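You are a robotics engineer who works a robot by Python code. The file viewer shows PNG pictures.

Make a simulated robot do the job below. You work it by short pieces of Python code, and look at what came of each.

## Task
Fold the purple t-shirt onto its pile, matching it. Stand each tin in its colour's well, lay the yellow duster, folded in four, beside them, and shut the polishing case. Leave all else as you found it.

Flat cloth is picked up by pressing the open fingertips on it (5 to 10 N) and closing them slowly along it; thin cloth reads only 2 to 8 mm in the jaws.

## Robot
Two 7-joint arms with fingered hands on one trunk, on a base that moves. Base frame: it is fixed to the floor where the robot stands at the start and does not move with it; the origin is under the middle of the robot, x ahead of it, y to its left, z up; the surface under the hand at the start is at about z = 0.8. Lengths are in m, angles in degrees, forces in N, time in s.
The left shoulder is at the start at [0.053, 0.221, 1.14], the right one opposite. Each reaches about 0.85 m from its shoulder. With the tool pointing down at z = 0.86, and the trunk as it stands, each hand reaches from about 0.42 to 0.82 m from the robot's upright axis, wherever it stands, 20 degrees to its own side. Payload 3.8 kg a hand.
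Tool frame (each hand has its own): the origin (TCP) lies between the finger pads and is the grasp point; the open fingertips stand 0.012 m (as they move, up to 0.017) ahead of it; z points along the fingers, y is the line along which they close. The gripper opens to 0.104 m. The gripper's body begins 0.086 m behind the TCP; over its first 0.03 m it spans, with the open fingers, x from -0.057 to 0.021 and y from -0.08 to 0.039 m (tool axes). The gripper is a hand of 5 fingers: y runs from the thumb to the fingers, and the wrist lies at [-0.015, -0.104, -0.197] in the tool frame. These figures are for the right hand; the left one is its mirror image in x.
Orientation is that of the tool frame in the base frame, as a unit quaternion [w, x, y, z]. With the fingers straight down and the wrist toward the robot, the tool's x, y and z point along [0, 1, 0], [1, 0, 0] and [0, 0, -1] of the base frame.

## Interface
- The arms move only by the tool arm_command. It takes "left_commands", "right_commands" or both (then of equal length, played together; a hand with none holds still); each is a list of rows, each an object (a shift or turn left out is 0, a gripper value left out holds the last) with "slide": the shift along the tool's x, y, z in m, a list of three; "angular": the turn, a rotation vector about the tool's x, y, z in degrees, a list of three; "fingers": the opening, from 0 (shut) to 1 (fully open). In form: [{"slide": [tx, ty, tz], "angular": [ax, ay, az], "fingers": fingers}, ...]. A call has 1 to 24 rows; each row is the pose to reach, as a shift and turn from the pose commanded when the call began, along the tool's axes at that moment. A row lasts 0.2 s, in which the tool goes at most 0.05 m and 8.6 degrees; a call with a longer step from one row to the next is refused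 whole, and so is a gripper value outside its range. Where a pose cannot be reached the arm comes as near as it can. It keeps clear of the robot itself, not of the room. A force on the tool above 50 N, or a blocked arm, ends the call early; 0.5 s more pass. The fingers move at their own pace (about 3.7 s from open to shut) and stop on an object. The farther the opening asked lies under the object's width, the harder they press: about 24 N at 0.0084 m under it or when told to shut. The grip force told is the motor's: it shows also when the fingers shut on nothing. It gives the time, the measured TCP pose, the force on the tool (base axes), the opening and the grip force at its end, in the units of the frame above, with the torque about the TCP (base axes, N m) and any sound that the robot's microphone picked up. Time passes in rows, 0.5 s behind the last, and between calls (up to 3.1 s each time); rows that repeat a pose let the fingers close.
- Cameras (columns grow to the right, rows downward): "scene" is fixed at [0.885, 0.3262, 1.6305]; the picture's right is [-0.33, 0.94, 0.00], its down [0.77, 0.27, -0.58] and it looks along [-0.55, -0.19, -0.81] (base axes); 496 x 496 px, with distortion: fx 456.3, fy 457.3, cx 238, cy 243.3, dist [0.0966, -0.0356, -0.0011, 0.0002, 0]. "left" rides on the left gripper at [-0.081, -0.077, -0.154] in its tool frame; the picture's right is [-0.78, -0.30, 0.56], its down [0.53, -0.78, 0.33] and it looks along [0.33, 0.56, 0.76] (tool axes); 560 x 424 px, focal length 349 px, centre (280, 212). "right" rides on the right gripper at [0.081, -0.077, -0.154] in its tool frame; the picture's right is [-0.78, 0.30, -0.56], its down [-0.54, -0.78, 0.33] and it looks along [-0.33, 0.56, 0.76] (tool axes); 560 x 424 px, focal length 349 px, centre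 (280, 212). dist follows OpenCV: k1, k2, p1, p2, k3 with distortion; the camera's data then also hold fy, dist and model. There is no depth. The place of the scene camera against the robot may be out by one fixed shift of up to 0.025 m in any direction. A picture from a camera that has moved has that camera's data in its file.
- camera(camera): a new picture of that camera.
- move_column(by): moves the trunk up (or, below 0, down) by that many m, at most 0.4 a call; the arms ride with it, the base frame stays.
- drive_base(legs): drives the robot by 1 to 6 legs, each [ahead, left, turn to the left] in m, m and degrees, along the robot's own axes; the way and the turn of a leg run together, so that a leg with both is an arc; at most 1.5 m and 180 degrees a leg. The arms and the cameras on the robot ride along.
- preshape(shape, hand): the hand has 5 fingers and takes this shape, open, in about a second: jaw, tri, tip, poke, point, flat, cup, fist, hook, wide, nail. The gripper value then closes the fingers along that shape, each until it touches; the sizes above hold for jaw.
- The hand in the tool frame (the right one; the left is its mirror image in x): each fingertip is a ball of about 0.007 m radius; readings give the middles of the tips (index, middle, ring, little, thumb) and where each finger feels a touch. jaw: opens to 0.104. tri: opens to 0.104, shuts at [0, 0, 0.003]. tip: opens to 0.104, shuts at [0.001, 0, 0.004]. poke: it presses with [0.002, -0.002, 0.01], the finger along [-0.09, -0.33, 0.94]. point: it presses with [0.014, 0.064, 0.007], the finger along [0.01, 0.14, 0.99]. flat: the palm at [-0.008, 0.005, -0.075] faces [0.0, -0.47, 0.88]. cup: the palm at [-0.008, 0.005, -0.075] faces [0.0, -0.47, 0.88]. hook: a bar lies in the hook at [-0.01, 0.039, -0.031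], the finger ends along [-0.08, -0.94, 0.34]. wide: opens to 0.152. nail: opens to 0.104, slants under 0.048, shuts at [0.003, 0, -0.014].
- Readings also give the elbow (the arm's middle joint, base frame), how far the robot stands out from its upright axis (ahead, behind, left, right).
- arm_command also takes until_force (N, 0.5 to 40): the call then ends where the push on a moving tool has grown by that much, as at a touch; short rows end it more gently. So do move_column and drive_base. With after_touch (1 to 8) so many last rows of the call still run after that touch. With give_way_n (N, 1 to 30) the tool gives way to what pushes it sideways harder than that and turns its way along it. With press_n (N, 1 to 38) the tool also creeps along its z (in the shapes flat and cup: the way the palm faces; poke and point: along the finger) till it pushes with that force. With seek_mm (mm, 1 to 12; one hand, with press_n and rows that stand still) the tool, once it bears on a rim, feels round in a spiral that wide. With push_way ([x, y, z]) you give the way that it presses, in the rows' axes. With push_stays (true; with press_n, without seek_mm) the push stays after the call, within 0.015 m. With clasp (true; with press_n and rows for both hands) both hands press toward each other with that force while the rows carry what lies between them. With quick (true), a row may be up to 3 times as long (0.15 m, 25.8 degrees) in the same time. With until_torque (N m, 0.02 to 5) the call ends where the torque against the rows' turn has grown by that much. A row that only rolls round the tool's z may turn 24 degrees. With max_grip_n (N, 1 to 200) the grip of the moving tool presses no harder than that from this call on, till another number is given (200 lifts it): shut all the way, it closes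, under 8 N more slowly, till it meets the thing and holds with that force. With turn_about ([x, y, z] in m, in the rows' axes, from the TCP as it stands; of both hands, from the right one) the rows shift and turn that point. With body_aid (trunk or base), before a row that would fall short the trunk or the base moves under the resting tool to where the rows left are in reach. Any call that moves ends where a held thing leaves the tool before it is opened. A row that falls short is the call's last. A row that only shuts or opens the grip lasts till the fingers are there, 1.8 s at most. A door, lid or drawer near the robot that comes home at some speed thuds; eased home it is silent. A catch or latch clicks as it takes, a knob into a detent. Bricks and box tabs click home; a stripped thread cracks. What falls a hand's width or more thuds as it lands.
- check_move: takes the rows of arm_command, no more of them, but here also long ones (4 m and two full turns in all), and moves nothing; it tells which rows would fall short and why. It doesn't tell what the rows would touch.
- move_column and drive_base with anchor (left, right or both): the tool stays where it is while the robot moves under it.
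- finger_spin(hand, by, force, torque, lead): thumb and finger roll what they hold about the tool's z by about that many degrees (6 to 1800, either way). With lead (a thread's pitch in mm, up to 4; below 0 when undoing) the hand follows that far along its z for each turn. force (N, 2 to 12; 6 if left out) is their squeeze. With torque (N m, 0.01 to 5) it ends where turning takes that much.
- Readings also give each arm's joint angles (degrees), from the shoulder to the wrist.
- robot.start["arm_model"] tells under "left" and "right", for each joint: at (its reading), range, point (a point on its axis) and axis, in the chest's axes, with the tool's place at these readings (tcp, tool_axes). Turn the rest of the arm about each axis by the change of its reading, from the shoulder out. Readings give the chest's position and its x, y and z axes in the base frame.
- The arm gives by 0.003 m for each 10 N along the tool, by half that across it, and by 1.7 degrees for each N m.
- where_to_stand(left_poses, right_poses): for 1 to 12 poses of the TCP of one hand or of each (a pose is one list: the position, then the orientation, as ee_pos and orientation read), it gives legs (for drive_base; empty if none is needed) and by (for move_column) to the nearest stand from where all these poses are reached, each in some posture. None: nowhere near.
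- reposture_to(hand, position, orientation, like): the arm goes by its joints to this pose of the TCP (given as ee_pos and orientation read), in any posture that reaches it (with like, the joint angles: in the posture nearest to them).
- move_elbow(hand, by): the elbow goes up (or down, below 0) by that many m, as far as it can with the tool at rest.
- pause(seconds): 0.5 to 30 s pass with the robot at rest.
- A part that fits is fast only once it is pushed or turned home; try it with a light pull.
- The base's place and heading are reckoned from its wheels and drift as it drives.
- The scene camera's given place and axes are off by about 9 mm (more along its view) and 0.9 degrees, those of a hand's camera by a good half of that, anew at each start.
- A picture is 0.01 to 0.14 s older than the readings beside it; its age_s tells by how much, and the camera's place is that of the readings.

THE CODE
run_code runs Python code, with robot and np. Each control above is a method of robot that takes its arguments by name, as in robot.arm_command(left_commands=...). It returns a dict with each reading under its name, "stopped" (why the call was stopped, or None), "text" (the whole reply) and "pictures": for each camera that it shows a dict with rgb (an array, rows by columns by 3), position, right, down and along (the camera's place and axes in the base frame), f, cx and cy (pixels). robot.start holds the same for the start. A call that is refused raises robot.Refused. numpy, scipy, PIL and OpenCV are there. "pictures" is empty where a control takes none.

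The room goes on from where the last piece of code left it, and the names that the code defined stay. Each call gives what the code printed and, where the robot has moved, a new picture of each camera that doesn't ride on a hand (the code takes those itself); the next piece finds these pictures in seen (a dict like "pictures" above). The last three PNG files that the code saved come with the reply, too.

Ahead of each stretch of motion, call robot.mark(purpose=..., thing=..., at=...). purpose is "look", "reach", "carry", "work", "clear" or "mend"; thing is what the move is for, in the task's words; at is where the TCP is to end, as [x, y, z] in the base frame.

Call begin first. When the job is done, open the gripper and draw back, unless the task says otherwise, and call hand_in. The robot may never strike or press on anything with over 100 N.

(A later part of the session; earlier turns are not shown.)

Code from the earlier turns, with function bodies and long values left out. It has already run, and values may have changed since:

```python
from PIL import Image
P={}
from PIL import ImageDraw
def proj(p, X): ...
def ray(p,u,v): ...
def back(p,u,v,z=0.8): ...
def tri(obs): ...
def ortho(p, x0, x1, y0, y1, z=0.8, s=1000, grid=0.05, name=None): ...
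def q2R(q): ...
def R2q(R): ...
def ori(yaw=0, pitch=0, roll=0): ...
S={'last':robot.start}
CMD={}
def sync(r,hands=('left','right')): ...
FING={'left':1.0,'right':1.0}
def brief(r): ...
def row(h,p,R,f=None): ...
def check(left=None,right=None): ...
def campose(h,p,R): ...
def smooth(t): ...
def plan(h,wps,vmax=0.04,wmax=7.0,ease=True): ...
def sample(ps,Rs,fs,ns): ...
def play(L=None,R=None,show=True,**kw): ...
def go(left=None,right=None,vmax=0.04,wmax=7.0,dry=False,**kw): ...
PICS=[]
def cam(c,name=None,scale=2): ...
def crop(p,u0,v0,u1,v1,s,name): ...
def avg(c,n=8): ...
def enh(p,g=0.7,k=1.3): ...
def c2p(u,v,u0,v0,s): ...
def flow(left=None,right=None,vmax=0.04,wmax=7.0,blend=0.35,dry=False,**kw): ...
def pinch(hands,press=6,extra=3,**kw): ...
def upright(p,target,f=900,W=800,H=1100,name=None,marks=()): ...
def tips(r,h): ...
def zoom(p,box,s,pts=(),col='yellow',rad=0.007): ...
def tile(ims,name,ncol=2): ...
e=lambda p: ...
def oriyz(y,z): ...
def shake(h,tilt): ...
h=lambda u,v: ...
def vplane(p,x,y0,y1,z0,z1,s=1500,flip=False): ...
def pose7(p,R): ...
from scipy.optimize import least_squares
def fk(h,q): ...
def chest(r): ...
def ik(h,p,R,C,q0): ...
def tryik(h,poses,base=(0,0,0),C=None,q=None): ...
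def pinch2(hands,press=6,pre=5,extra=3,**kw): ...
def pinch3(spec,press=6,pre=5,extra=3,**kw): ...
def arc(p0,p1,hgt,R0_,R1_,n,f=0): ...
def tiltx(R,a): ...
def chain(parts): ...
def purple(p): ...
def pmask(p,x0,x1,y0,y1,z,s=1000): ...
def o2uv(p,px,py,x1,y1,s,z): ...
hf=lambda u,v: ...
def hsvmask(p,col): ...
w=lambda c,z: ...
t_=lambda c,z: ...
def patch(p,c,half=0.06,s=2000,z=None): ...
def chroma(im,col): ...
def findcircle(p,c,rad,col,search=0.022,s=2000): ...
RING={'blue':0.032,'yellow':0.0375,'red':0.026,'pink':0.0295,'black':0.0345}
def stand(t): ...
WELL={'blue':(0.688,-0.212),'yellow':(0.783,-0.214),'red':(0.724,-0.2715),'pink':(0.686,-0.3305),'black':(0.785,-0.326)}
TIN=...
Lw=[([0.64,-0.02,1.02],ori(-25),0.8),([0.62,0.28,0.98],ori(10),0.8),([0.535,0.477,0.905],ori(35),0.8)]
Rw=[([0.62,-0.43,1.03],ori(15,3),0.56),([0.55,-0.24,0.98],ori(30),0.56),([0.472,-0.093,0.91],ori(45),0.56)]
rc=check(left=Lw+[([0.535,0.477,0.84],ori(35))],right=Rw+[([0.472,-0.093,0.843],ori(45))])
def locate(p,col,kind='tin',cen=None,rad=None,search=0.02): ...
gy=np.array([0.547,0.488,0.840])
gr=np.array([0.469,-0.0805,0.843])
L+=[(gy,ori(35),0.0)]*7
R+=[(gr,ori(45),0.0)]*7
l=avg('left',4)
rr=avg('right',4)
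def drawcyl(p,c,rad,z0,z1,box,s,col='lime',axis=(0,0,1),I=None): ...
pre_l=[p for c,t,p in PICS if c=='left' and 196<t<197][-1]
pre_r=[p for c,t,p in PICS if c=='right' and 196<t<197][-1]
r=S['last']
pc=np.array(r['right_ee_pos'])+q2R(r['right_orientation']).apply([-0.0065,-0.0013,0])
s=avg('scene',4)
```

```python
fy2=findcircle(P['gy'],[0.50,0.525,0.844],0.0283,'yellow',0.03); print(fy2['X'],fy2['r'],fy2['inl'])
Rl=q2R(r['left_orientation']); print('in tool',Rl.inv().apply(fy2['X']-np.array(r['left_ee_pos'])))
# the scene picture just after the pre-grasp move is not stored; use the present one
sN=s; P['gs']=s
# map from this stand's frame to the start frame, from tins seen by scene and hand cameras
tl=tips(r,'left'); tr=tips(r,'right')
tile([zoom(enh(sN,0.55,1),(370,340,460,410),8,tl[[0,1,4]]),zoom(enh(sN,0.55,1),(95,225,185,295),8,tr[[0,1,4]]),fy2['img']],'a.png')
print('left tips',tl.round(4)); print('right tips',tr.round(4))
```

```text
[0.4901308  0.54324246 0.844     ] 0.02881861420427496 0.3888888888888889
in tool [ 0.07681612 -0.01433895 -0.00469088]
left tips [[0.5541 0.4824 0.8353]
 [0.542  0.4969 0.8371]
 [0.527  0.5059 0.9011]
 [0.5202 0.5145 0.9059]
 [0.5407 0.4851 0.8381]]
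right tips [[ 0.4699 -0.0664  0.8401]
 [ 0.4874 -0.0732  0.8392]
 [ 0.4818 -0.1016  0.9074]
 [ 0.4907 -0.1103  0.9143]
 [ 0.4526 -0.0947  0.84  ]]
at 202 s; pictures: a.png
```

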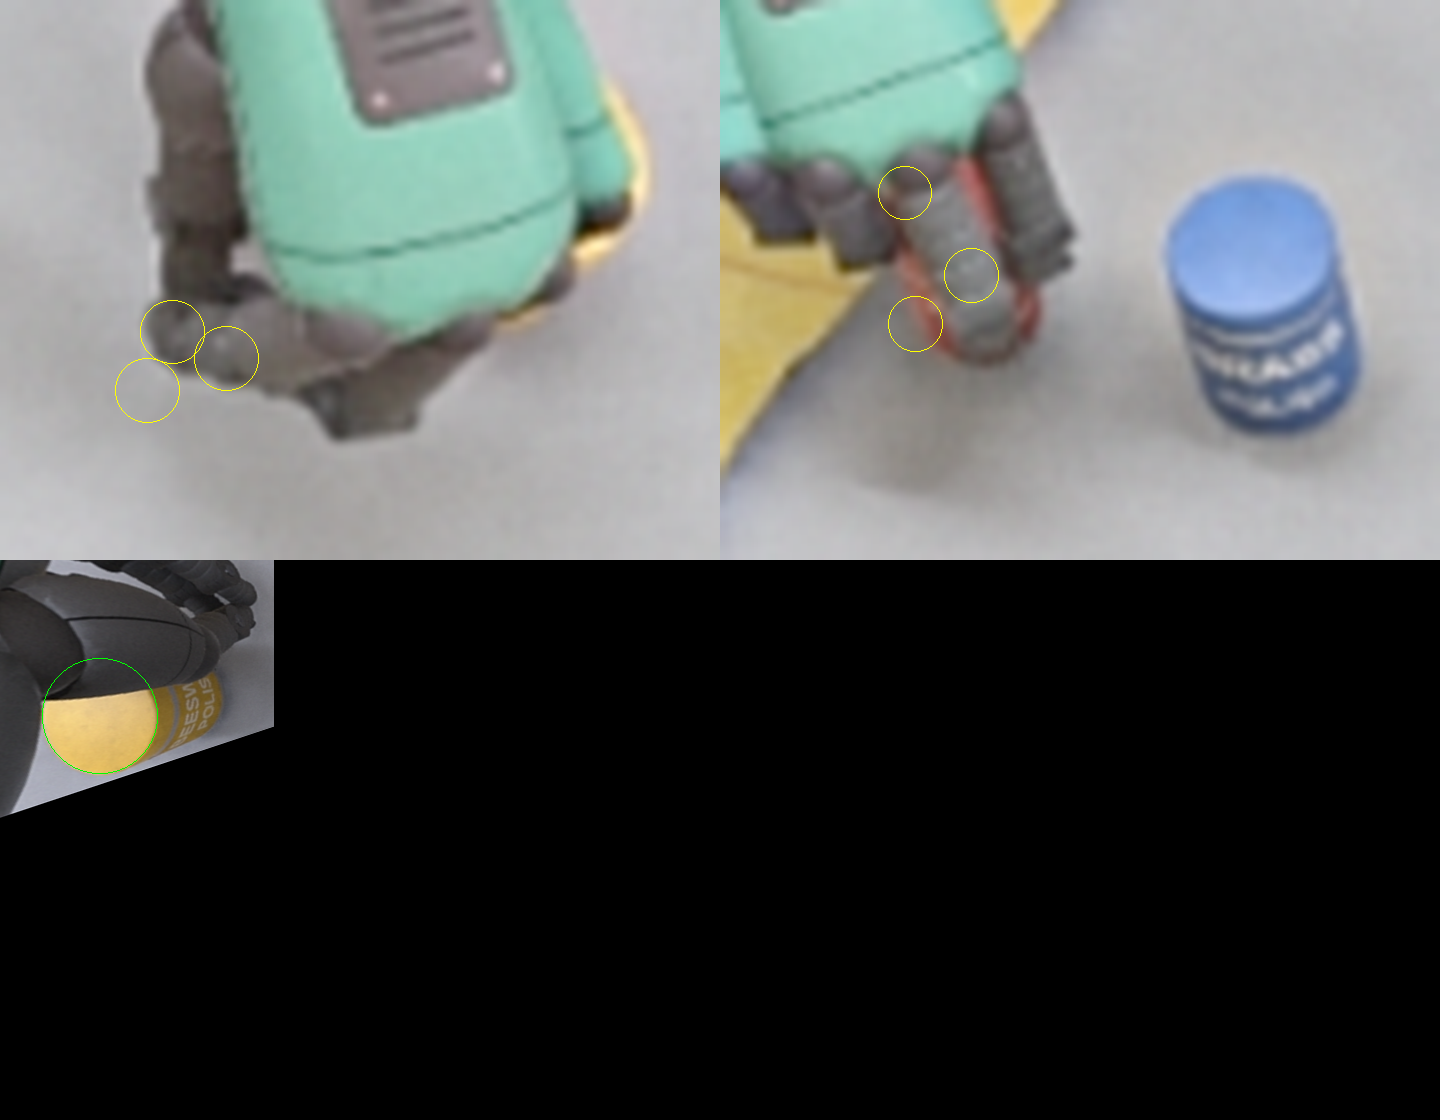

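```python
TIN['yellow'][:3]=[0.490,0.543,0.0283]
pl,Rl=CMD['left']; pr,Rr=CMD['right']
Lw=[(pl+[0.003,-0.003,0.035],Rl,0.8),(pl+[-0.01,0.01,0.065],ori(38),0.8),([0.485,0.538,0.905],ori(42),0.8),([0.489,0.544,0.89],ori(42),0.8)]
Rw=[(pr+[0,0,0.045],Rr,0),([0.54,-0.14,0.925],ori(35),0),([0.69,-0.245,0.915],ori(18),0),([0.7236,-0.265,0.887],ori(15),0)]
rc=check(left=Lw+[([0.489,0.544,0.838],ori(42))],right=Rw+[([0.7236,-0.265,0.85],ori(15))])
if rc['text'].startswith('every row'):
    robot.mark(purpose='carry',thing='red tin to the red well (left hand goes over the yellow tin again)',at=[0.7236,-0.265,0.85])
    r=flow(left=Lw,right=Rw,vmax=0.03)
    l=avg('left',4); rr=avg('right',6)
    fy=locate(l,'yellow'); fw={c:locate(rr,c,'well',search=0.012) for c in WELL}
    tile([Image.fromarray(enh(l)['rgb']),Image.fromarray(enh(rr)['rgb'])],'a.png')
    zoom(enh(rr,0.7,0.8),(170,190,350,380),5).save('b.png')
```

```text
every row is in reach
left fingertips at the last pose, as now bent (base frame): [[0.496, 0.54, 0.833], [0.484, 0.553, 0.834], [0.467, 0.559, 0.898], [0.459, 0.567, 0.904], [0.484, 0.54, 0.835]]
right fingertips at the last pose, as now bent (base frame): [[0.732, -0.254, 0.847], [0.744, -0.268, 0.846], [0.725, -0.29, 0.915], [0.728, -0.301, 0.921], [0.703, -0.27, 0.847]]
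t 206.1 stopped None
  left [0.488, 0.544, 0.8892] y [ 0.74  0.67 -0.  ] z [ 0. -0. -1.] F [0.0, 0.1, 0.4] w 0.0837 g 0.0 J [89.2, 122.5, -95.0, 95.7, 74.5, -43.6, 32.6]
  right [0.7232, -0.2637, 0.8881] y [0.97 0.26 0.  ] z [ 0. -0. -1.] F [0.2, 0.0, -0.8] w 0.0211 g 12.8 J [96.8, 31.4, -96.8, 87.3, 64.1, -52.7, 43.2]
  right_touch [[0.0047, 0.0076, 0.0025], [-0.0086, 0.0135, 0.0039], None, None, [-0.001, -0.015, 0.0029]]
  left joints allow a turn about the tool's z of [100.0, -150.0]
  right joints allow a turn about the tool's z of [110.0, -80.0]
tin yellow (array([0.4919, 0.5405, 0.844 ]), np.float64(0.029), np.float64(0.79))
well blue (array([ 0.6903, -0.206 ,  0.83  ]), np.float64(0.0312), np.float64(1.0))
well yellow (array([ 0.7827, -0.2084,  0.83  ]), np.float64(0.0371), np.float64(1.0))
well red (array([ 0.7252, -0.2644,  0.83  ]), np.float64(0.0255), np.float64(0.68))
well pink (array([ 0.6891, -0.3213,  0.83  ]), np.float64(0.0287), np.float64(0.64))
well black (array([ 0.7784, -0.3381,  0.83  ]), np.float64(0.037), np.float64(0.35))
at 206 s; pictures: scene, a.png, b.png
```

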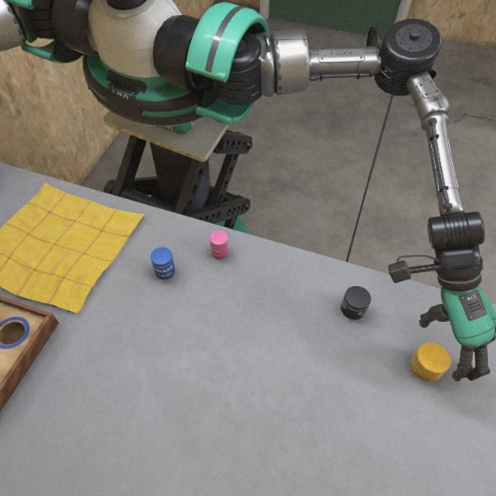

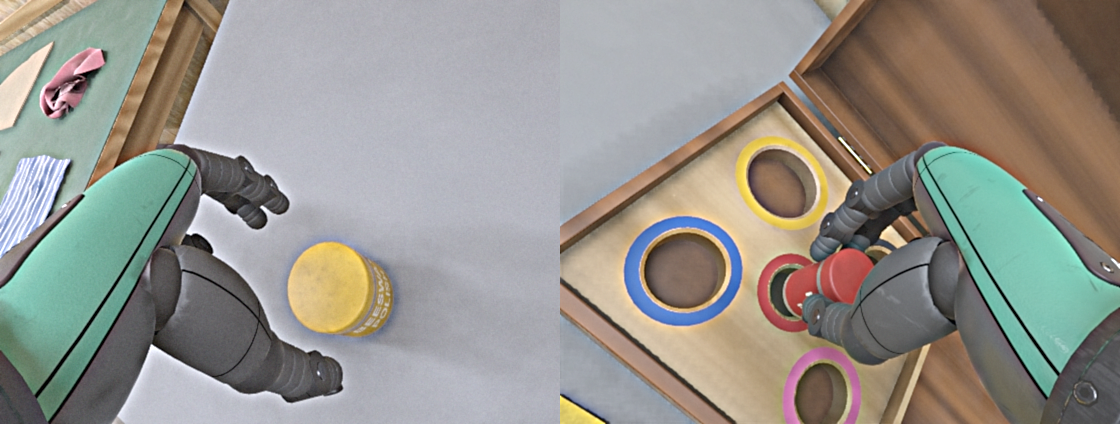

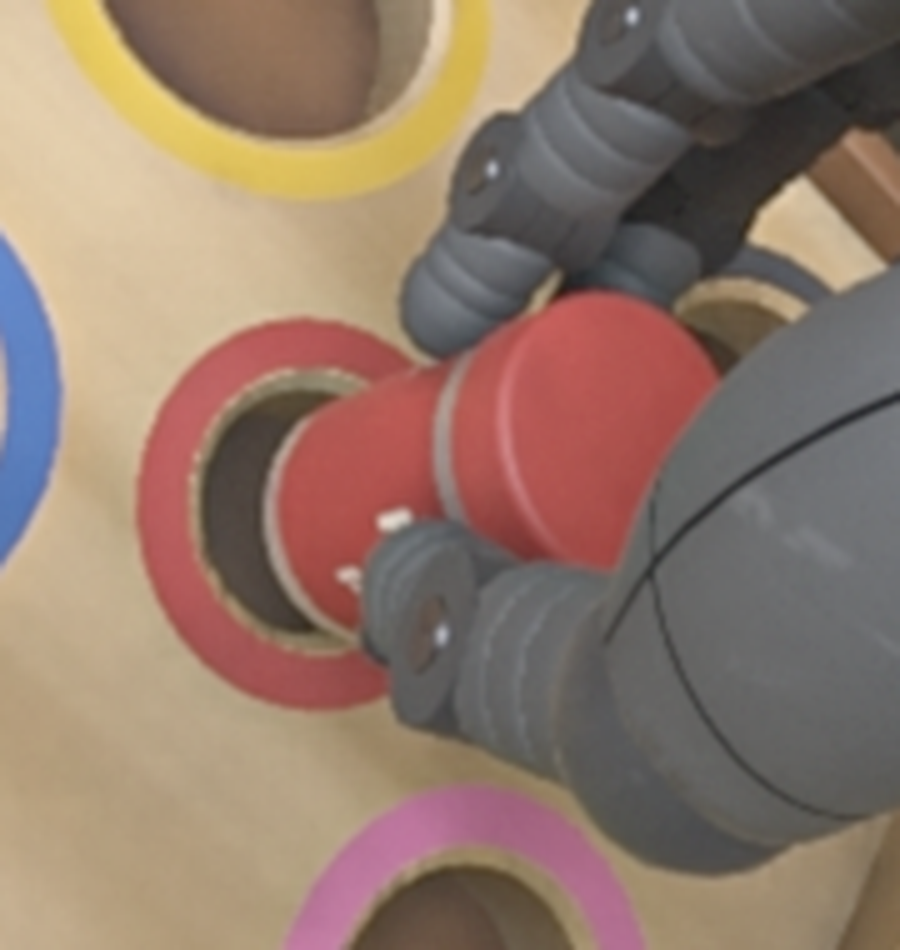

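```python
P['hr']=rr
def fitrim(p,uvs,z,rad,c0):
    pts=np.array([back(p,u,v,z)[:2] for u,v in uvs])
    so=least_squares(lambda q:np.hypot(*(pts-q).T)-rad,c0); return so.x,np.abs(so.fun).max()
box=(170,190,350,380); c5=lambda u,v:c2p(u,v,170,190,5)
bot=[c5(*x) for x in[(330,402),(295,425),(272,465),(264,510),(273,565),(300,612),(345,641)]]
top=[c5(*x) for x in[(497,420),(505,365),(540,315),(600,293),(660,313),(705,360),(510,490),(545,555)]]
for rad in(0.015,0.0155):
    print(rad,'bottom',fitrim(rr,bot,0.845,rad,[0.724,-0.268]),'top',fitrim(rr,top,0.898,rad+0.0003,[0.724,-0.268]))
ringo=[c5(*x) for x in[(300,319),(200,358),(150,440),(138,520),(170,630),(240,695),(320,710),(370,703),(380,338)]]
ringi=[c5(*x) for x in[(310,368),(235,395),(195,460),(190,520),(215,595),(270,645),(320,656),(365,378)]]
for pts,rad in((ringo,0.0255),(ringi,0.0188)): print('ring',fitrim(rr,pts,0.83,rad,[0.724,-0.268]))
```

```text
0.015 bottom (array([ 0.72192113, -0.26627364]), np.float64(0.0003456659252263367)) top (array([ 0.72162011, -0.26642016]), np.float64(0.00030002273593539297))
0.0155 bottom (array([ 0.72234572, -0.26673659]), np.float64(0.00016291763984153593)) top (array([ 0.72154744, -0.26703421]), np.float64(0.0006680682054175952))
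ring (array([ 0.72500475, -0.26444061]), np.float64(0.00042791429696918334))
ring (array([ 0.72525984, -0.2644819 ]), np.float64(0.00044469854030945374))
at 206 s; pictures: none, as the robot has not moved
```

```python
pr,Rr=CMD['right']; tgt=pr+np.array([0.0034,0.0018,0])
r=go(right=[([tgt[0],tgt[1],0.880],Rr,0),([tgt[0],tgt[1],0.843],Rr,0)],vmax=0.004,until_force=4)
rr=cam('right'); zoom(enh(rr,0.7,0.8),(170,190,350,380),5).save('b.png')
```

```text
t 209.1 stopped stopped in row 12 (right hand): the force on the tool changed by as much as was asked; the commanded pose now lies on the row's line, as far along as the tool got
  left [0.4878, 0.544, 0.8892] y [ 0.74  0.67 -0.  ] z [ 0. -0. -1.] F [0.0, 0.1, 0.4] w 0.0837 g 0.0 J [89.2, 122.5, -94.9, 95.7, 74.5, -43.6, 32.6]
  right [0.727, -0.2616, 0.8508] y [0.97 0.26 0.  ] z [ 0.  0. -1.] F [0.1, 0.0, 0.8] w 0.0208 g 16.2 J [93.7, 29.7, -98.7, 84.2, 61.7, -48.8, 44.1]
  right_touch [[0.0045, 0.0085, 0.0026], [-0.0093, 0.0153, 0.003], None, None, [-0.0003, -0.0153, 0.0019]]
  right joints allow a turn about the tool's z of [110.0, -80.0]
  stopped in row 12 (right hand) the force on the tool changed by as much as was asked; the commanded pose now lies on the row's line, as far along as the tool got
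at 209 s; pictures: scene, b.png
```

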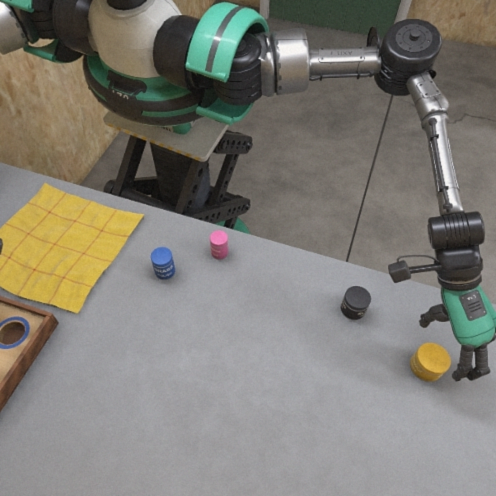

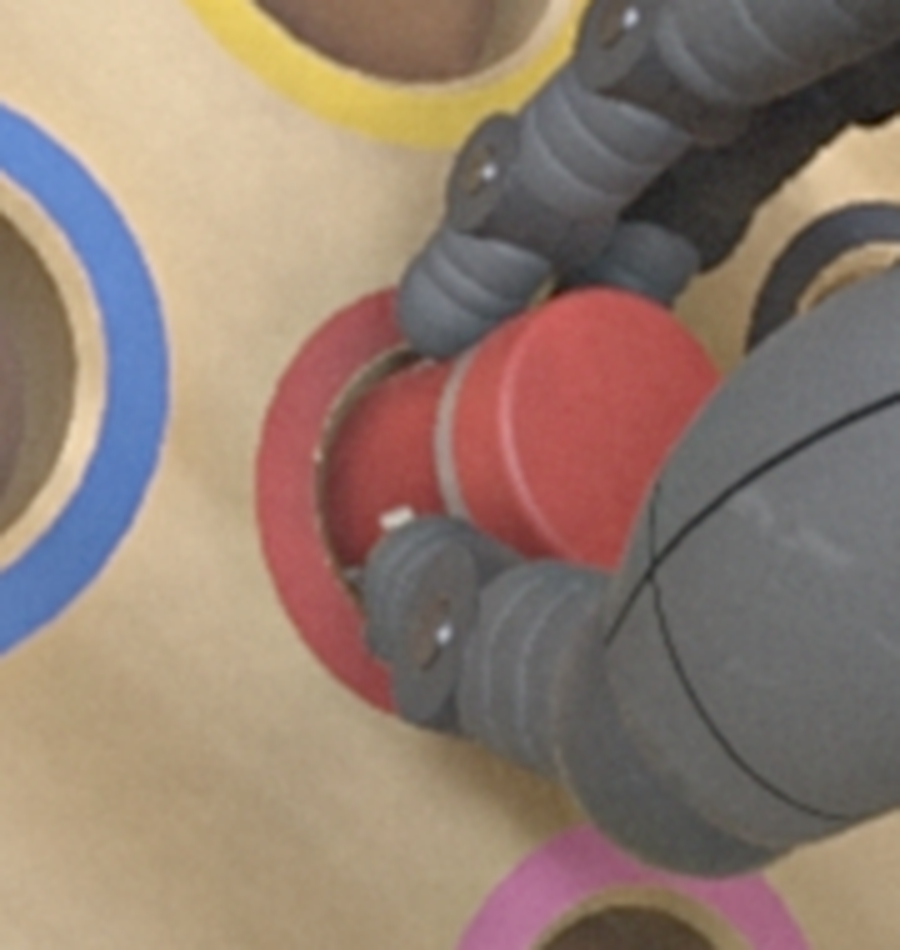

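```python
WELL.update(blue=(0.6903,-0.206),yellow=(0.7827,-0.2084),red=(0.7252,-0.2644),pink=(0.6885,-0.3225),black=(0.786,-0.318))
TIN['blue'][:2]=[0.457,-0.003]
def release_to(h,fopen,wps,nrel=4,**kw):
    p,R=CMD[h]; first=[(p,R,fopen)]*nrel; sf=FING[h]; FING[h]=fopen
    D=flow(**{h:wps},dry=True,**kw)[h]; FING[h]=sf
    return first+D
pr,Rr=CMD['right']
Rw=[(pr+[0,0,0.045],Rr,0.45),([0.62,-0.16,0.94],ori(32),0.68),([0.49,-0.03,0.93],ori(50),0.68),([0.46,-0.006,0.905],ori(55),0.68)]
rc=check(right=Rw+[([0.46,-0.006,0.848],ori(55))])
if rc['text'].startswith('every row'):
    robot.mark(purpose='reach',thing='blue tin (after letting go of the red one)',at=[0.46,-0.006,0.848])
    r=play(R=release_to('right',0.45,Rw,vmax=0.036))
    rr=avg('right',4); f=locate(rr,'blue'); fp=locate(rr,'pink')
    tile([Image.fromarray(enh(rr)['rgb']),drawcyl(rr,f['X'],0.022,0.8,0.86,(150,200,300,350),4)],'a.png')
```

```text
every row is in reach
right fingertips at the last pose, as now bent (base frame): [[0.458, 0.007, 0.843], [0.477, 0.003, 0.843], [0.477, -0.025, 0.912], [0.486, -0.033, 0.918], [0.447, -0.024, 0.845]]
t 214.8 stopped None
  left [0.4879, 0.5441, 0.8892] y [ 0.74  0.67 -0.  ] z [ 0. -0. -1.] F [0.0, 0.0, 0.4] w 0.0837 g 0.1 J [89.2, 122.5, -95.0, 95.7, 74.5, -43.6, 32.6]
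  right [0.4587, -0.008, 0.9037] y [ 0.57  0.82 -0.  ] z [ 0. -0. -1.] F [0.0, -0.1, -0.3] w 0.0673 g 0.1 J [98.7, 10.4, -96.9, 116.3, 58.3, -58.6, 52.8]
  right joints allow a turn about the tool's z of [100.0, -140.0]
tin blue (array([ 0.4556, -0.0016,  0.86  ]), np.float64(0.0216), np.float64(0.81))
tin pink (array([0.3726, 0.0872, 0.857 ]), np.float64(0.019), np.float64(0.76))
at 215 s; pictures: scene, a.png
```

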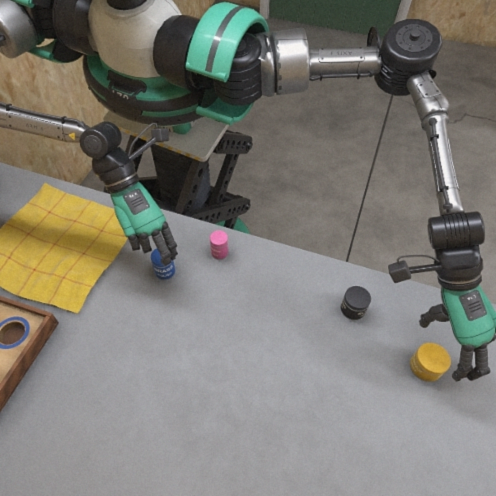

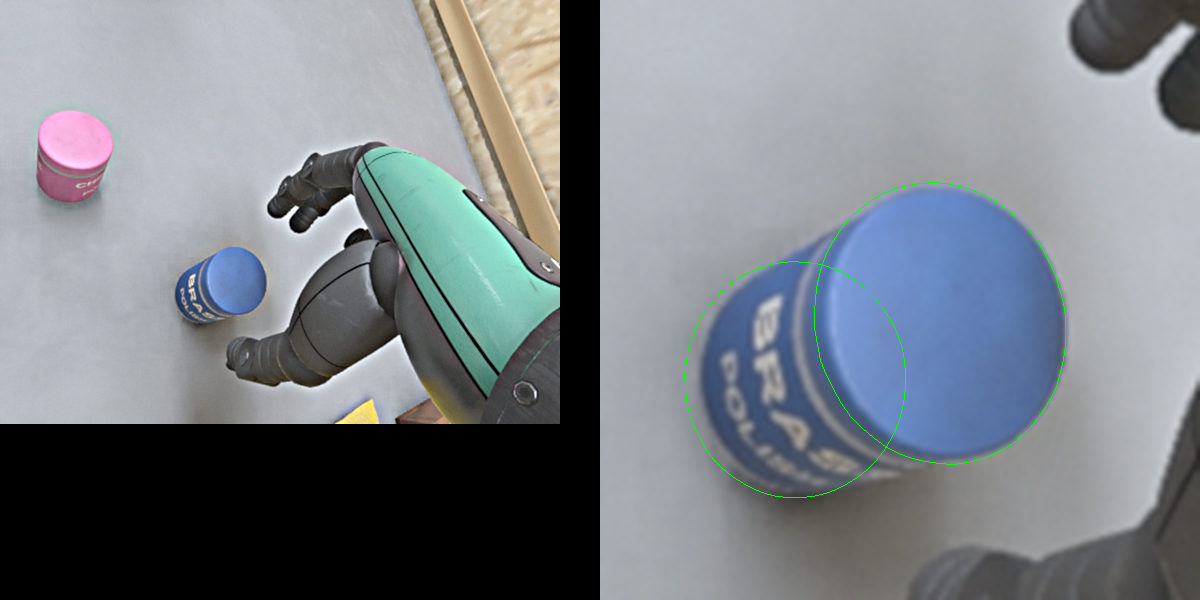

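```python
def touchfit(r,h,rad):
    T=r.get(h+'_touch'); 
    if not T: return None
    pts=np.array([t[:2] for t in T if t is not None]); so=least_squares(lambda q:np.hypot(*(pts-q).T)-rad,[0.0,0.0]); print('touch centre',so.x.round(4),'n',len(pts),'res',so.fun.round(4)); return so.x
gb=np.array([0.459,-0.0035,0.845])
R=flow(right=[(gb+[0,0,0.03],ori(55),0.6),(gb,ori(55),0.6)],vmax=0.02,dry=True)['right']+[(gb,ori(55),0.0)]*4
r=play(R=R,max_grip_n=7); touchfit(r,'right',0.0212); print(r['right_fingertips'])
rr=avg('right',3); zoom(enh(rr,0.7,0.8),(170,190,350,380),4).save('b.png')
```

```text
t 218.7 stopped None
  left [0.4879, 0.5442, 0.8891] y [ 0.74  0.67 -0.  ] z [ 0. -0. -1.] F [0.0, 0.1, 0.4] w 0.0837 g 0.1 J [89.2, 122.6, -94.8, 95.8, 74.6, -43.7, 32.5]
  right [0.4583, -0.0047, 0.8437] y [ 0.57  0.82 -0.  ] z [ 0. -0. -1.] F [0.2, 0.2, 0.0] w 0.0359 g 6.6 J [93.4, 8.8, -103.2, 113.5, 49.3, -54.8, 55.5]
  left_mean force [0.03, 0.04, 0.45]
  right_mean force [0.2, -0.05, 0.06]
  right_touch [[0.007, 0.0196, 0.0044], [-0.0067, 0.0188, 0.0039], None, None, [0.0002, -0.0221, 0.0036]]
  right joints allow a turn about the tool's z of [100.0, -130.0]
touch centre [ 0.0013 -0.0009] n 3 res [0.     0.     0.0001]
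[[0.0094, 0.0237, 0.0037], [-0.0091, 0.0234, 0.0033], [-0.0249, -0.0065, -0.0637], [-0.0367, -0.0068, -0.0688], [0.0, -0.0281, 0.0027]]
at 219 s; pictures: scene, b.png
```

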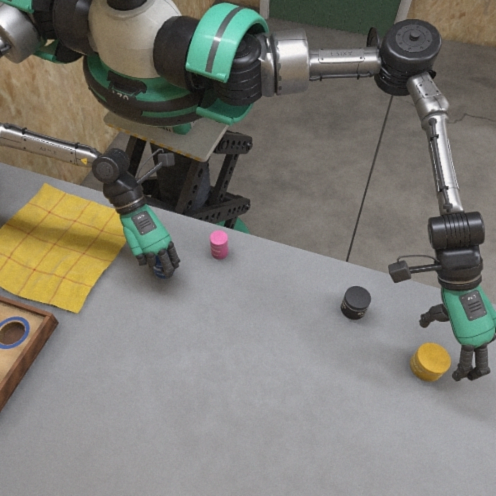

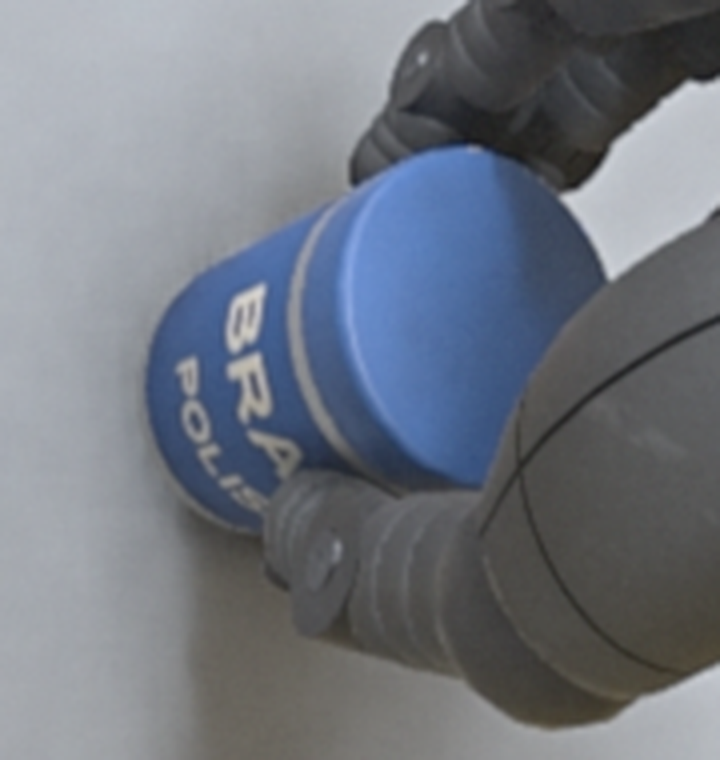

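```python
pr,Rr=CMD['right']
Rw=[(pr+[0,0,0.04],Rr,0),([0.53,-0.07,0.925],ori(42),0),([0.665,-0.19,0.917],ori(23),0),([0.6934,-0.2115,0.887],ori(20),0)]
rc=check(right=Rw+[([0.6934,-0.2115,0.85],ori(20))])
def fit_tin(p,col,c0,ztop,rad):
    """top rim of a held tin: bright edge against the side; returns centre"""
    return findcircle(p,[*c0,ztop],rad,col,0.008)
if rc['text'].startswith('every row'):
    robot.mark(purpose='carry',thing='blue tin to the blue well',at=[0.6934,-0.2115,0.852])
    r=flow(right=Rw,vmax=0.033,max_grip_n=10); tc=touchfit(r,'right',0.0212)
    rr=avg('right',6); P['hb']=rr
    fw={c:locate(rr,c,'well',search=0.01) for c in('blue','yellow')}
    est=np.array(r['right_ee_pos'])+q2R(r['right_orientation']).apply([tc[0]+0.0044,tc[1]-0.0003,0]); print('tin (camera frame)',est.round(4))
    zb=r['right_ee_pos'][2]-0.0437
    I=drawcyl(rr,est,0.0212,zb,zb+0.06,(160,190,350,380),5); drawcyl(rr,WELL['blue'],0.0312,0.83,0.83,(160,190,350,380),5,'yellow',I=I); I.save('b.png')
```

```text
every row is in reach
right fingertips at the last pose, as now bent (base frame): [[0.712, -0.196, 0.845], [0.718, -0.213, 0.845], [0.696, -0.238, 0.913], [0.699, -0.248, 0.919], [0.666, -0.222, 0.846]]
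t 222.1 stopped None
  left [0.488, 0.544, 0.8892] y [ 0.74  0.67 -0.  ] z [ 0. -0. -1.] F [-0.1, 0.2, 0.3] w 0.0837 g 0.0 J [89.2, 122.4, -95.0, 95.7, 74.5, -43.6, 32.6]
  right [0.6934, -0.2129, 0.8863] y [ 0.94  0.34 -0.  ] z [-0. -0. -1.] F [0.0, -0.3, -0.9] w 0.0355 g 10.1 J [97.2, 28.5, -97.7, 92.1, 62.4, -53.5, 46.4]
  right_touch [[0.0068, 0.019, 0.0037], [-0.0063, 0.0195, 0.0032], None, None, [-0.0002, -0.0221, 0.0035]]
  right joints allow a turn about the tool's z of [120.0, -90.0]
touch centre [-0.0005 -0.0009] n 3 res [0. 0. 0.]
well blue (array([ 0.689, -0.204,  0.83 ]), np.float64(0.0312), np.float64(0.65))
well yellow (array([ 0.7813, -0.2063,  0.83  ]), np.float64(0.0371), np.float64(0.49))
tin (camera frame) [ 0.6909 -0.2097  0.8863]
at 222 s; pictures: scene, b.png
```

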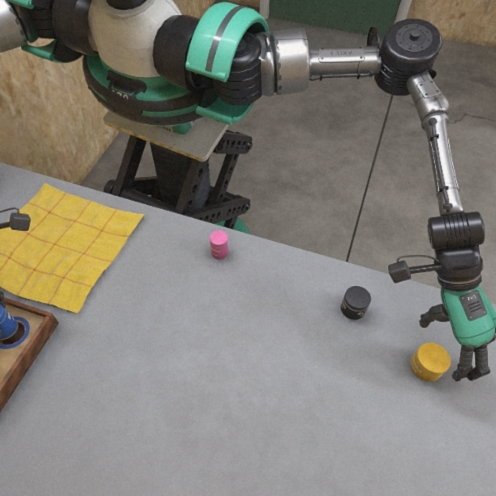

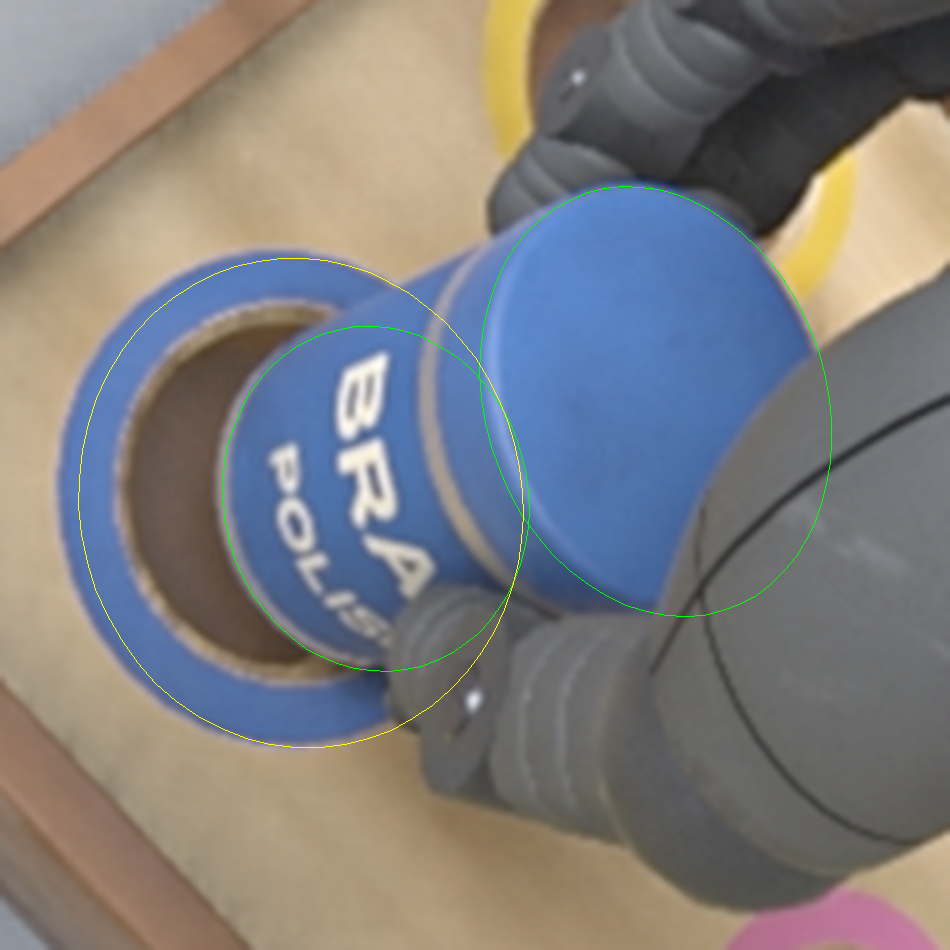

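```python
def insert(h,d,zhover,zend,step=0.004):
    p,R=CMD[h]; t=p+np.array([d[0],d[1],0])
    return go(**{h:[([t[0],t[1],zhover],R,0),([t[0],t[1],zend],R,0)]},vmax=step,until_force=4)
r=insert('right',(-0.0016,0.0055),0.881,0.844)
rr=cam('right'); zoom(enh(rr,0.7,0.8),(160,190,350,380),4).save('b.png')
```

```text
t 225.2 stopped stopped in row 13 (right hand): the force on the tool changed by as much as was asked; the commanded pose now lies on the row's line, as far along as the tool got
  left [0.4879, 0.544, 0.8893] y [ 0.74  0.67 -0.  ] z [ 0. -0. -1.] F [-0.2, 0.1, 0.4] w 0.0837 g 0.0 J [89.2, 122.4, -95.0, 95.7, 74.5, -43.6, 32.6]
  right [0.6914, -0.2068, 0.8523] y [ 0.94  0.34 -0.  ] z [ 0. -0. -1.] F [-0.2, -0.3, 0.1] w 0.0354 g 9.7 J [93.5, 27.1, -98.7, 90.8, 58.0, -51.5, 48.5]
  right_touch [[0.0071, 0.0195, 0.0042], [-0.008, 0.0195, 0.0042], None, None, [0.0004, -0.0218, 0.0032]]
  right joints allow a turn about the tool's z of [120.0, -90.0]
  stopped in row 13 (right hand) the force on the tool changed by as much as was asked; the commanded pose now lies on the row's line, as far along as the tool got
at 225 s; pictures: scene, b.png
```

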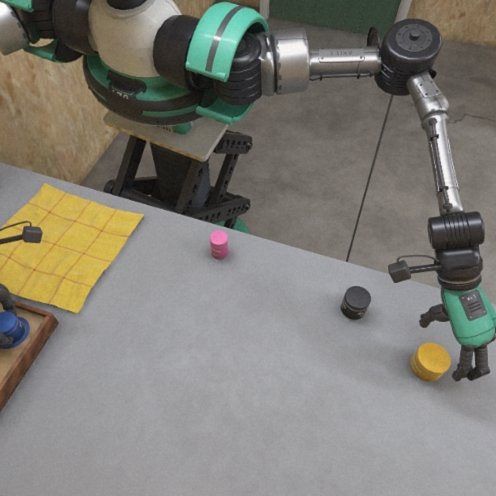

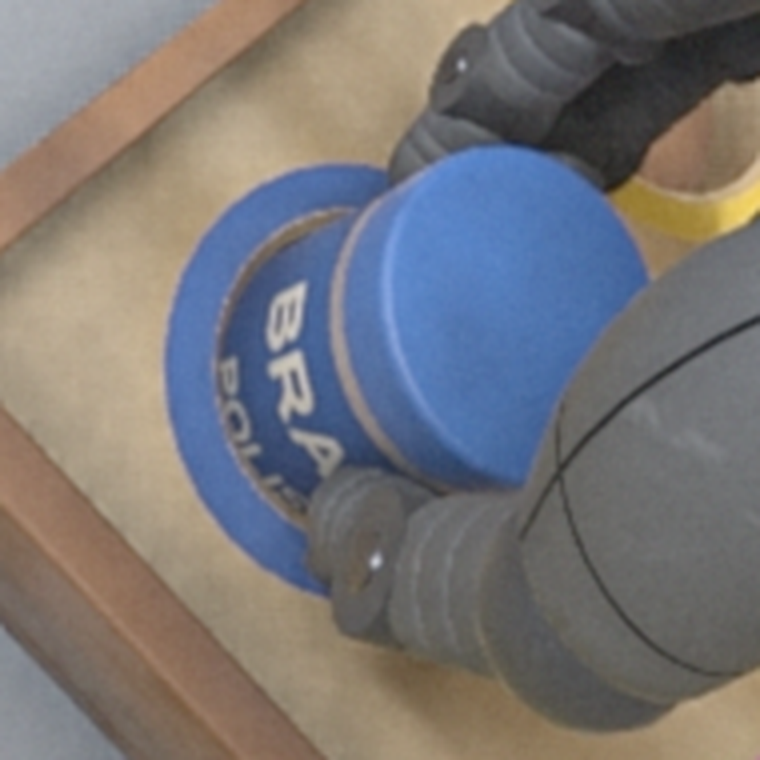

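```python
TIN['pink'][:3]=[0.3726,0.0872,0.019]
pr,Rr=CMD['right']
Rw=[(pr+[0,0,0.045],Rr,0.5),([0.58,-0.09,0.94],ori(42),0.62),([0.42,0.05,0.93],ori(74),0.62),([0.377,0.086,0.903],ori(82),0.62)]
rc=check(right=Rw+[([0.377,0.086,0.843],ori(82))])
if rc['text'].startswith('every row'):
    robot.mark(purpose='reach',thing='pink tin (after letting go of the blue one)',at=[0.377,0.086,0.843])
    r=play(R=release_to('right',0.5,Rw,nrel=3,vmax=0.036))
    rr=avg('right',4); f=locate(rr,'pink')
    tile([Image.fromarray(enh(rr)['rgb']),drawcyl(rr,f['X'],0.019,0.8,0.857,(150,200,300,350),4)],'a.png')
```

```text
every row is in reach
right fingertips at the last pose, as now bent (base frame): [[0.37, 0.11, 0.838], [0.388, 0.107, 0.838], [0.4, 0.078, 0.908], [0.412, 0.075, 0.913], [0.372, 0.058, 0.84]]
t 230.2 stopped None
  left [0.4879, 0.5441, 0.889] y [ 0.74  0.67 -0.  ] z [-0. -0. -1.] F [0.1, 0.3, 0.6] w 0.0837 g 0.0 J [89.1, 122.4, -95.1, 95.7, 74.4, -43.5, 32.7]
  right [0.3755, 0.0844, 0.9023] y [ 0.14  0.99 -0.01] z [-0.   -0.01 -1.  ] F [0.2, -0.4, 0.1] w 0.0625 g 0.0 J [89.6, -5.9, -92.0, 106.6, 65.5, -58.0, 27.1]
  right joints allow a turn about the tool's z of [30.0, -70.0]
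tin pink (array([0.3696, 0.0884, 0.857 ]), np.float64(0.0193), np.float64(0.75))
at 230 s; pictures: scene, a.png
```

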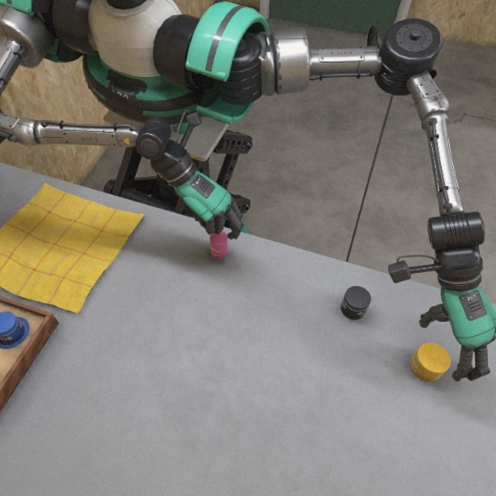

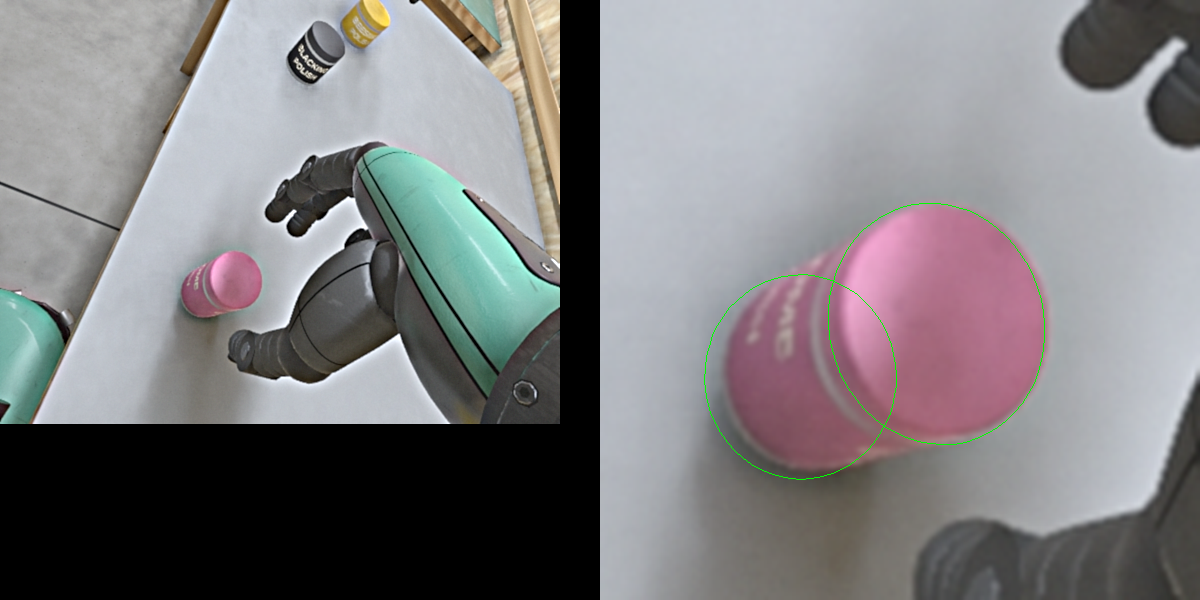

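```python
s=avg('scene',8); r=S['last']; tl=tips(r,'left'); print(tl.round(4))
fs=findcircle(s,[0.475,0.55,0.844],0.0283,'yellow',0.025); print(fs['X'],fs['r'])
zoom(enh(s,0.55,1),(400,295,496,395),10,tl[[0,1,4]]+np.array([-0.014,0.008,0]),rad=0.006).save('a.png')
l=avg('left',6); fy=locate(l,'yellow')
tile([drawcyl(l,(0.4923,0.5415),0.028,0.8,0.844,(275,225,405,345),6),zoom(enh(l),(220,150,350,270),6,tl[[0,1]],rad=0.006)],'b.png')
```

```text
[[0.53   0.5713 0.8843]
 [0.5192 0.5839 0.8848]
 [0.4656 0.5578 0.9443]
 [0.4579 0.5656 0.9504]
 [0.4508 0.5123 0.8858]]
[0.4763027  0.54635709 0.844     ] 0.028694808005959006
tin yellow (array([0.492 , 0.5406, 0.844 ]), np.float64(0.029), np.float64(0.81))
at 230 s; pictures: a.png, b.png
```

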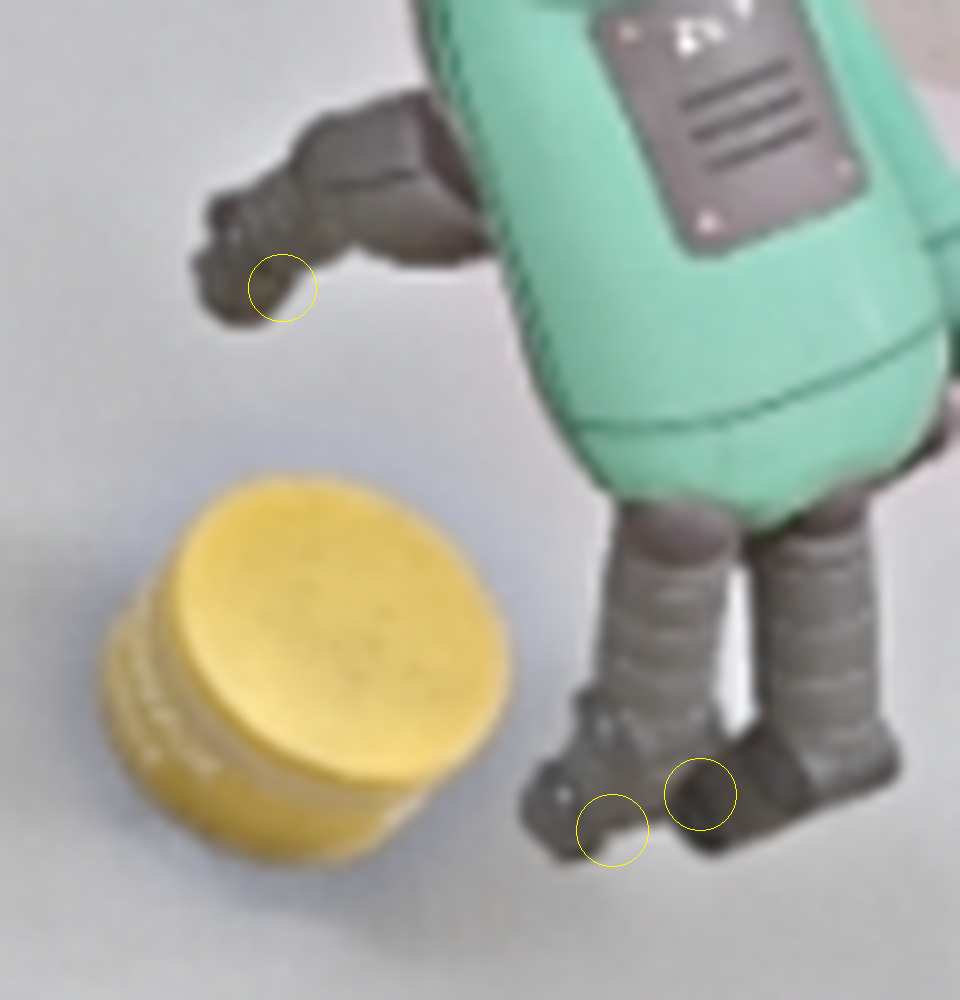

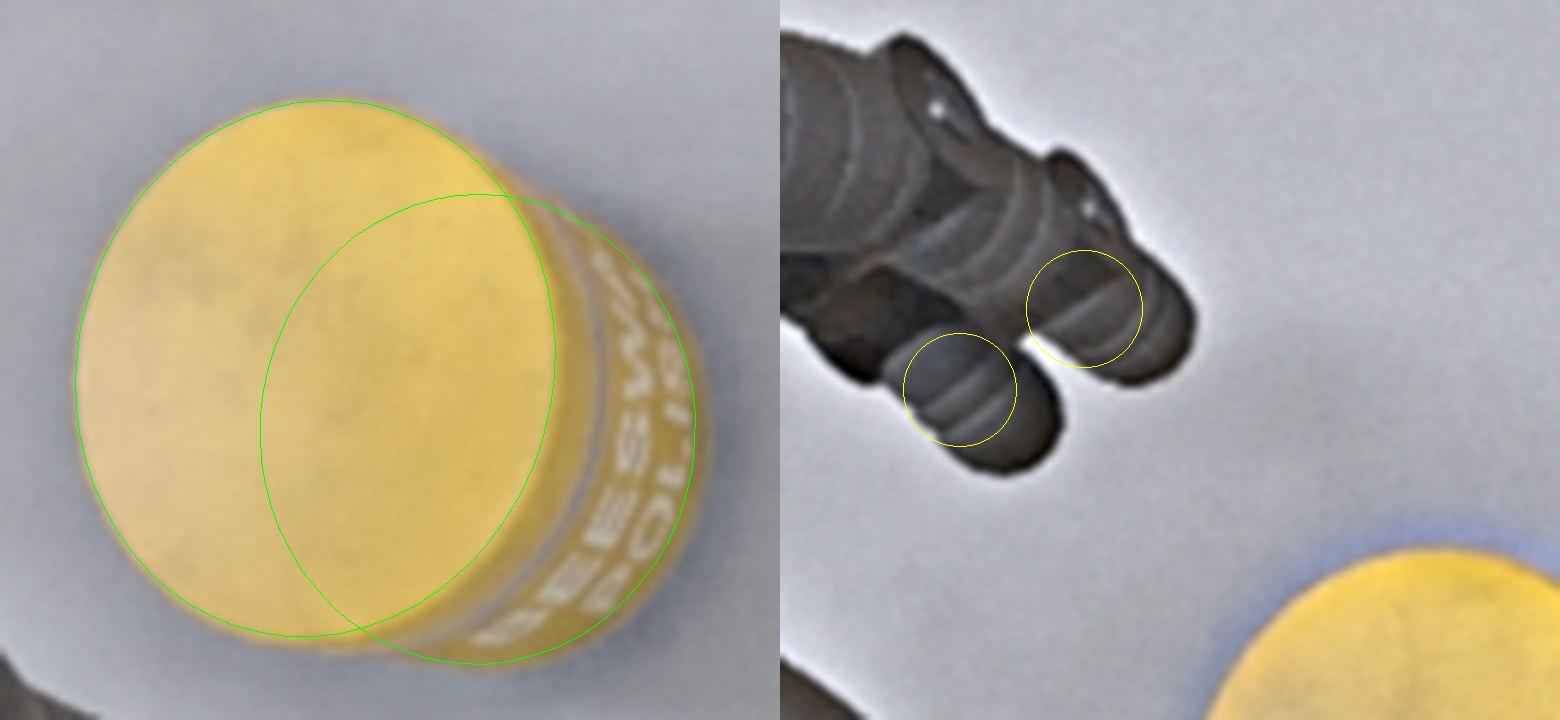

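```python
gp=np.array([0.376,0.0897,0.843]); gy=np.array([0.4893,0.5438,0.8385])
L,R=chain([(flow,[(gy+[0,0,0.028],ori(42),0.76),(gy,ori(42),0.76)],[(gp+[0,0,0.03],ori(82),0.56),(gp,ori(82),0.56)],dict(vmax=0.02))])
L+=[(gy,ori(42),0.0)]*4; R+=[(gp,ori(82),0.0)]*4
robot.mark(purpose='reach',thing='pink tin (right hand) and yellow tin (left hand)',at=gp.tolist())
r=play(L,R,max_grip_n=7); touchfit(r,'right',0.0186); touchfit(r,'left',0.028); print(r['left_fingertips'])
l=avg('left',3); rr=avg('right',3); tile([zoom(enh(l,0.7,0.8),(210,170,410,380),3),zoom(enh(rr,0.7,0.8),(160,170,360,380),3)],'b.png')
```

```text
t 234.4 stopped None
  left [0.4881, 0.544, 0.8377] y [ 0.74  0.67 -0.  ] z [-0. -0. -1.] F [-0.1, 0.2, 0.3] w 0.0474 g 6.9 J [89.0, 119.4, -103.1, 93.2, 70.8, -35.8, 37.3]
  right [0.3748, 0.0883, 0.8425] y [ 0.14  0.99 -0.  ] z [-0. -0. -1.] F [0.7, -0.1, 0.2] w 0.0308 g 6.6 J [74.1, -5.5, -92.6, 103.5, 53.6, -60.7, 21.5]
  left_mean force [-0.06, 0.19, 0.36]
  left_touch [[-0.0079, 0.0231, 0.0037], [0.0059, 0.0232, 0.004], None, None, [-0.0005, -0.0302, 0.0033]]
  right_mean force [0.57, -0.18, 0.23]
  right_touch [[0.0076, 0.0157, 0.0042], [-0.0075, 0.0169, 0.0034], None, None, [-0.0005, -0.018, 0.0033]]
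  left joints allow a turn about the tool's z of [10.0, -140.0]
  right joints allow a turn about the tool's z of [50.0, -70.0]
touch centre [-0.0016 -0.0002] n 3 res [-0.0003 -0.0005 -0.0007]
touch centre [-0.0009 -0.0034] n 3 res [-0.0006 -0.0006 -0.0012]
[[-0.0094, 0.0293, 0.0047], [0.0096, 0.0277, 0.0044], [0.0252, -0.0069, -0.0639], [0.0363, -0.0069, -0.0689], [-0.0001, -0.0341, 0.0033]]
at 234 s; pictures: scene, b.png
```

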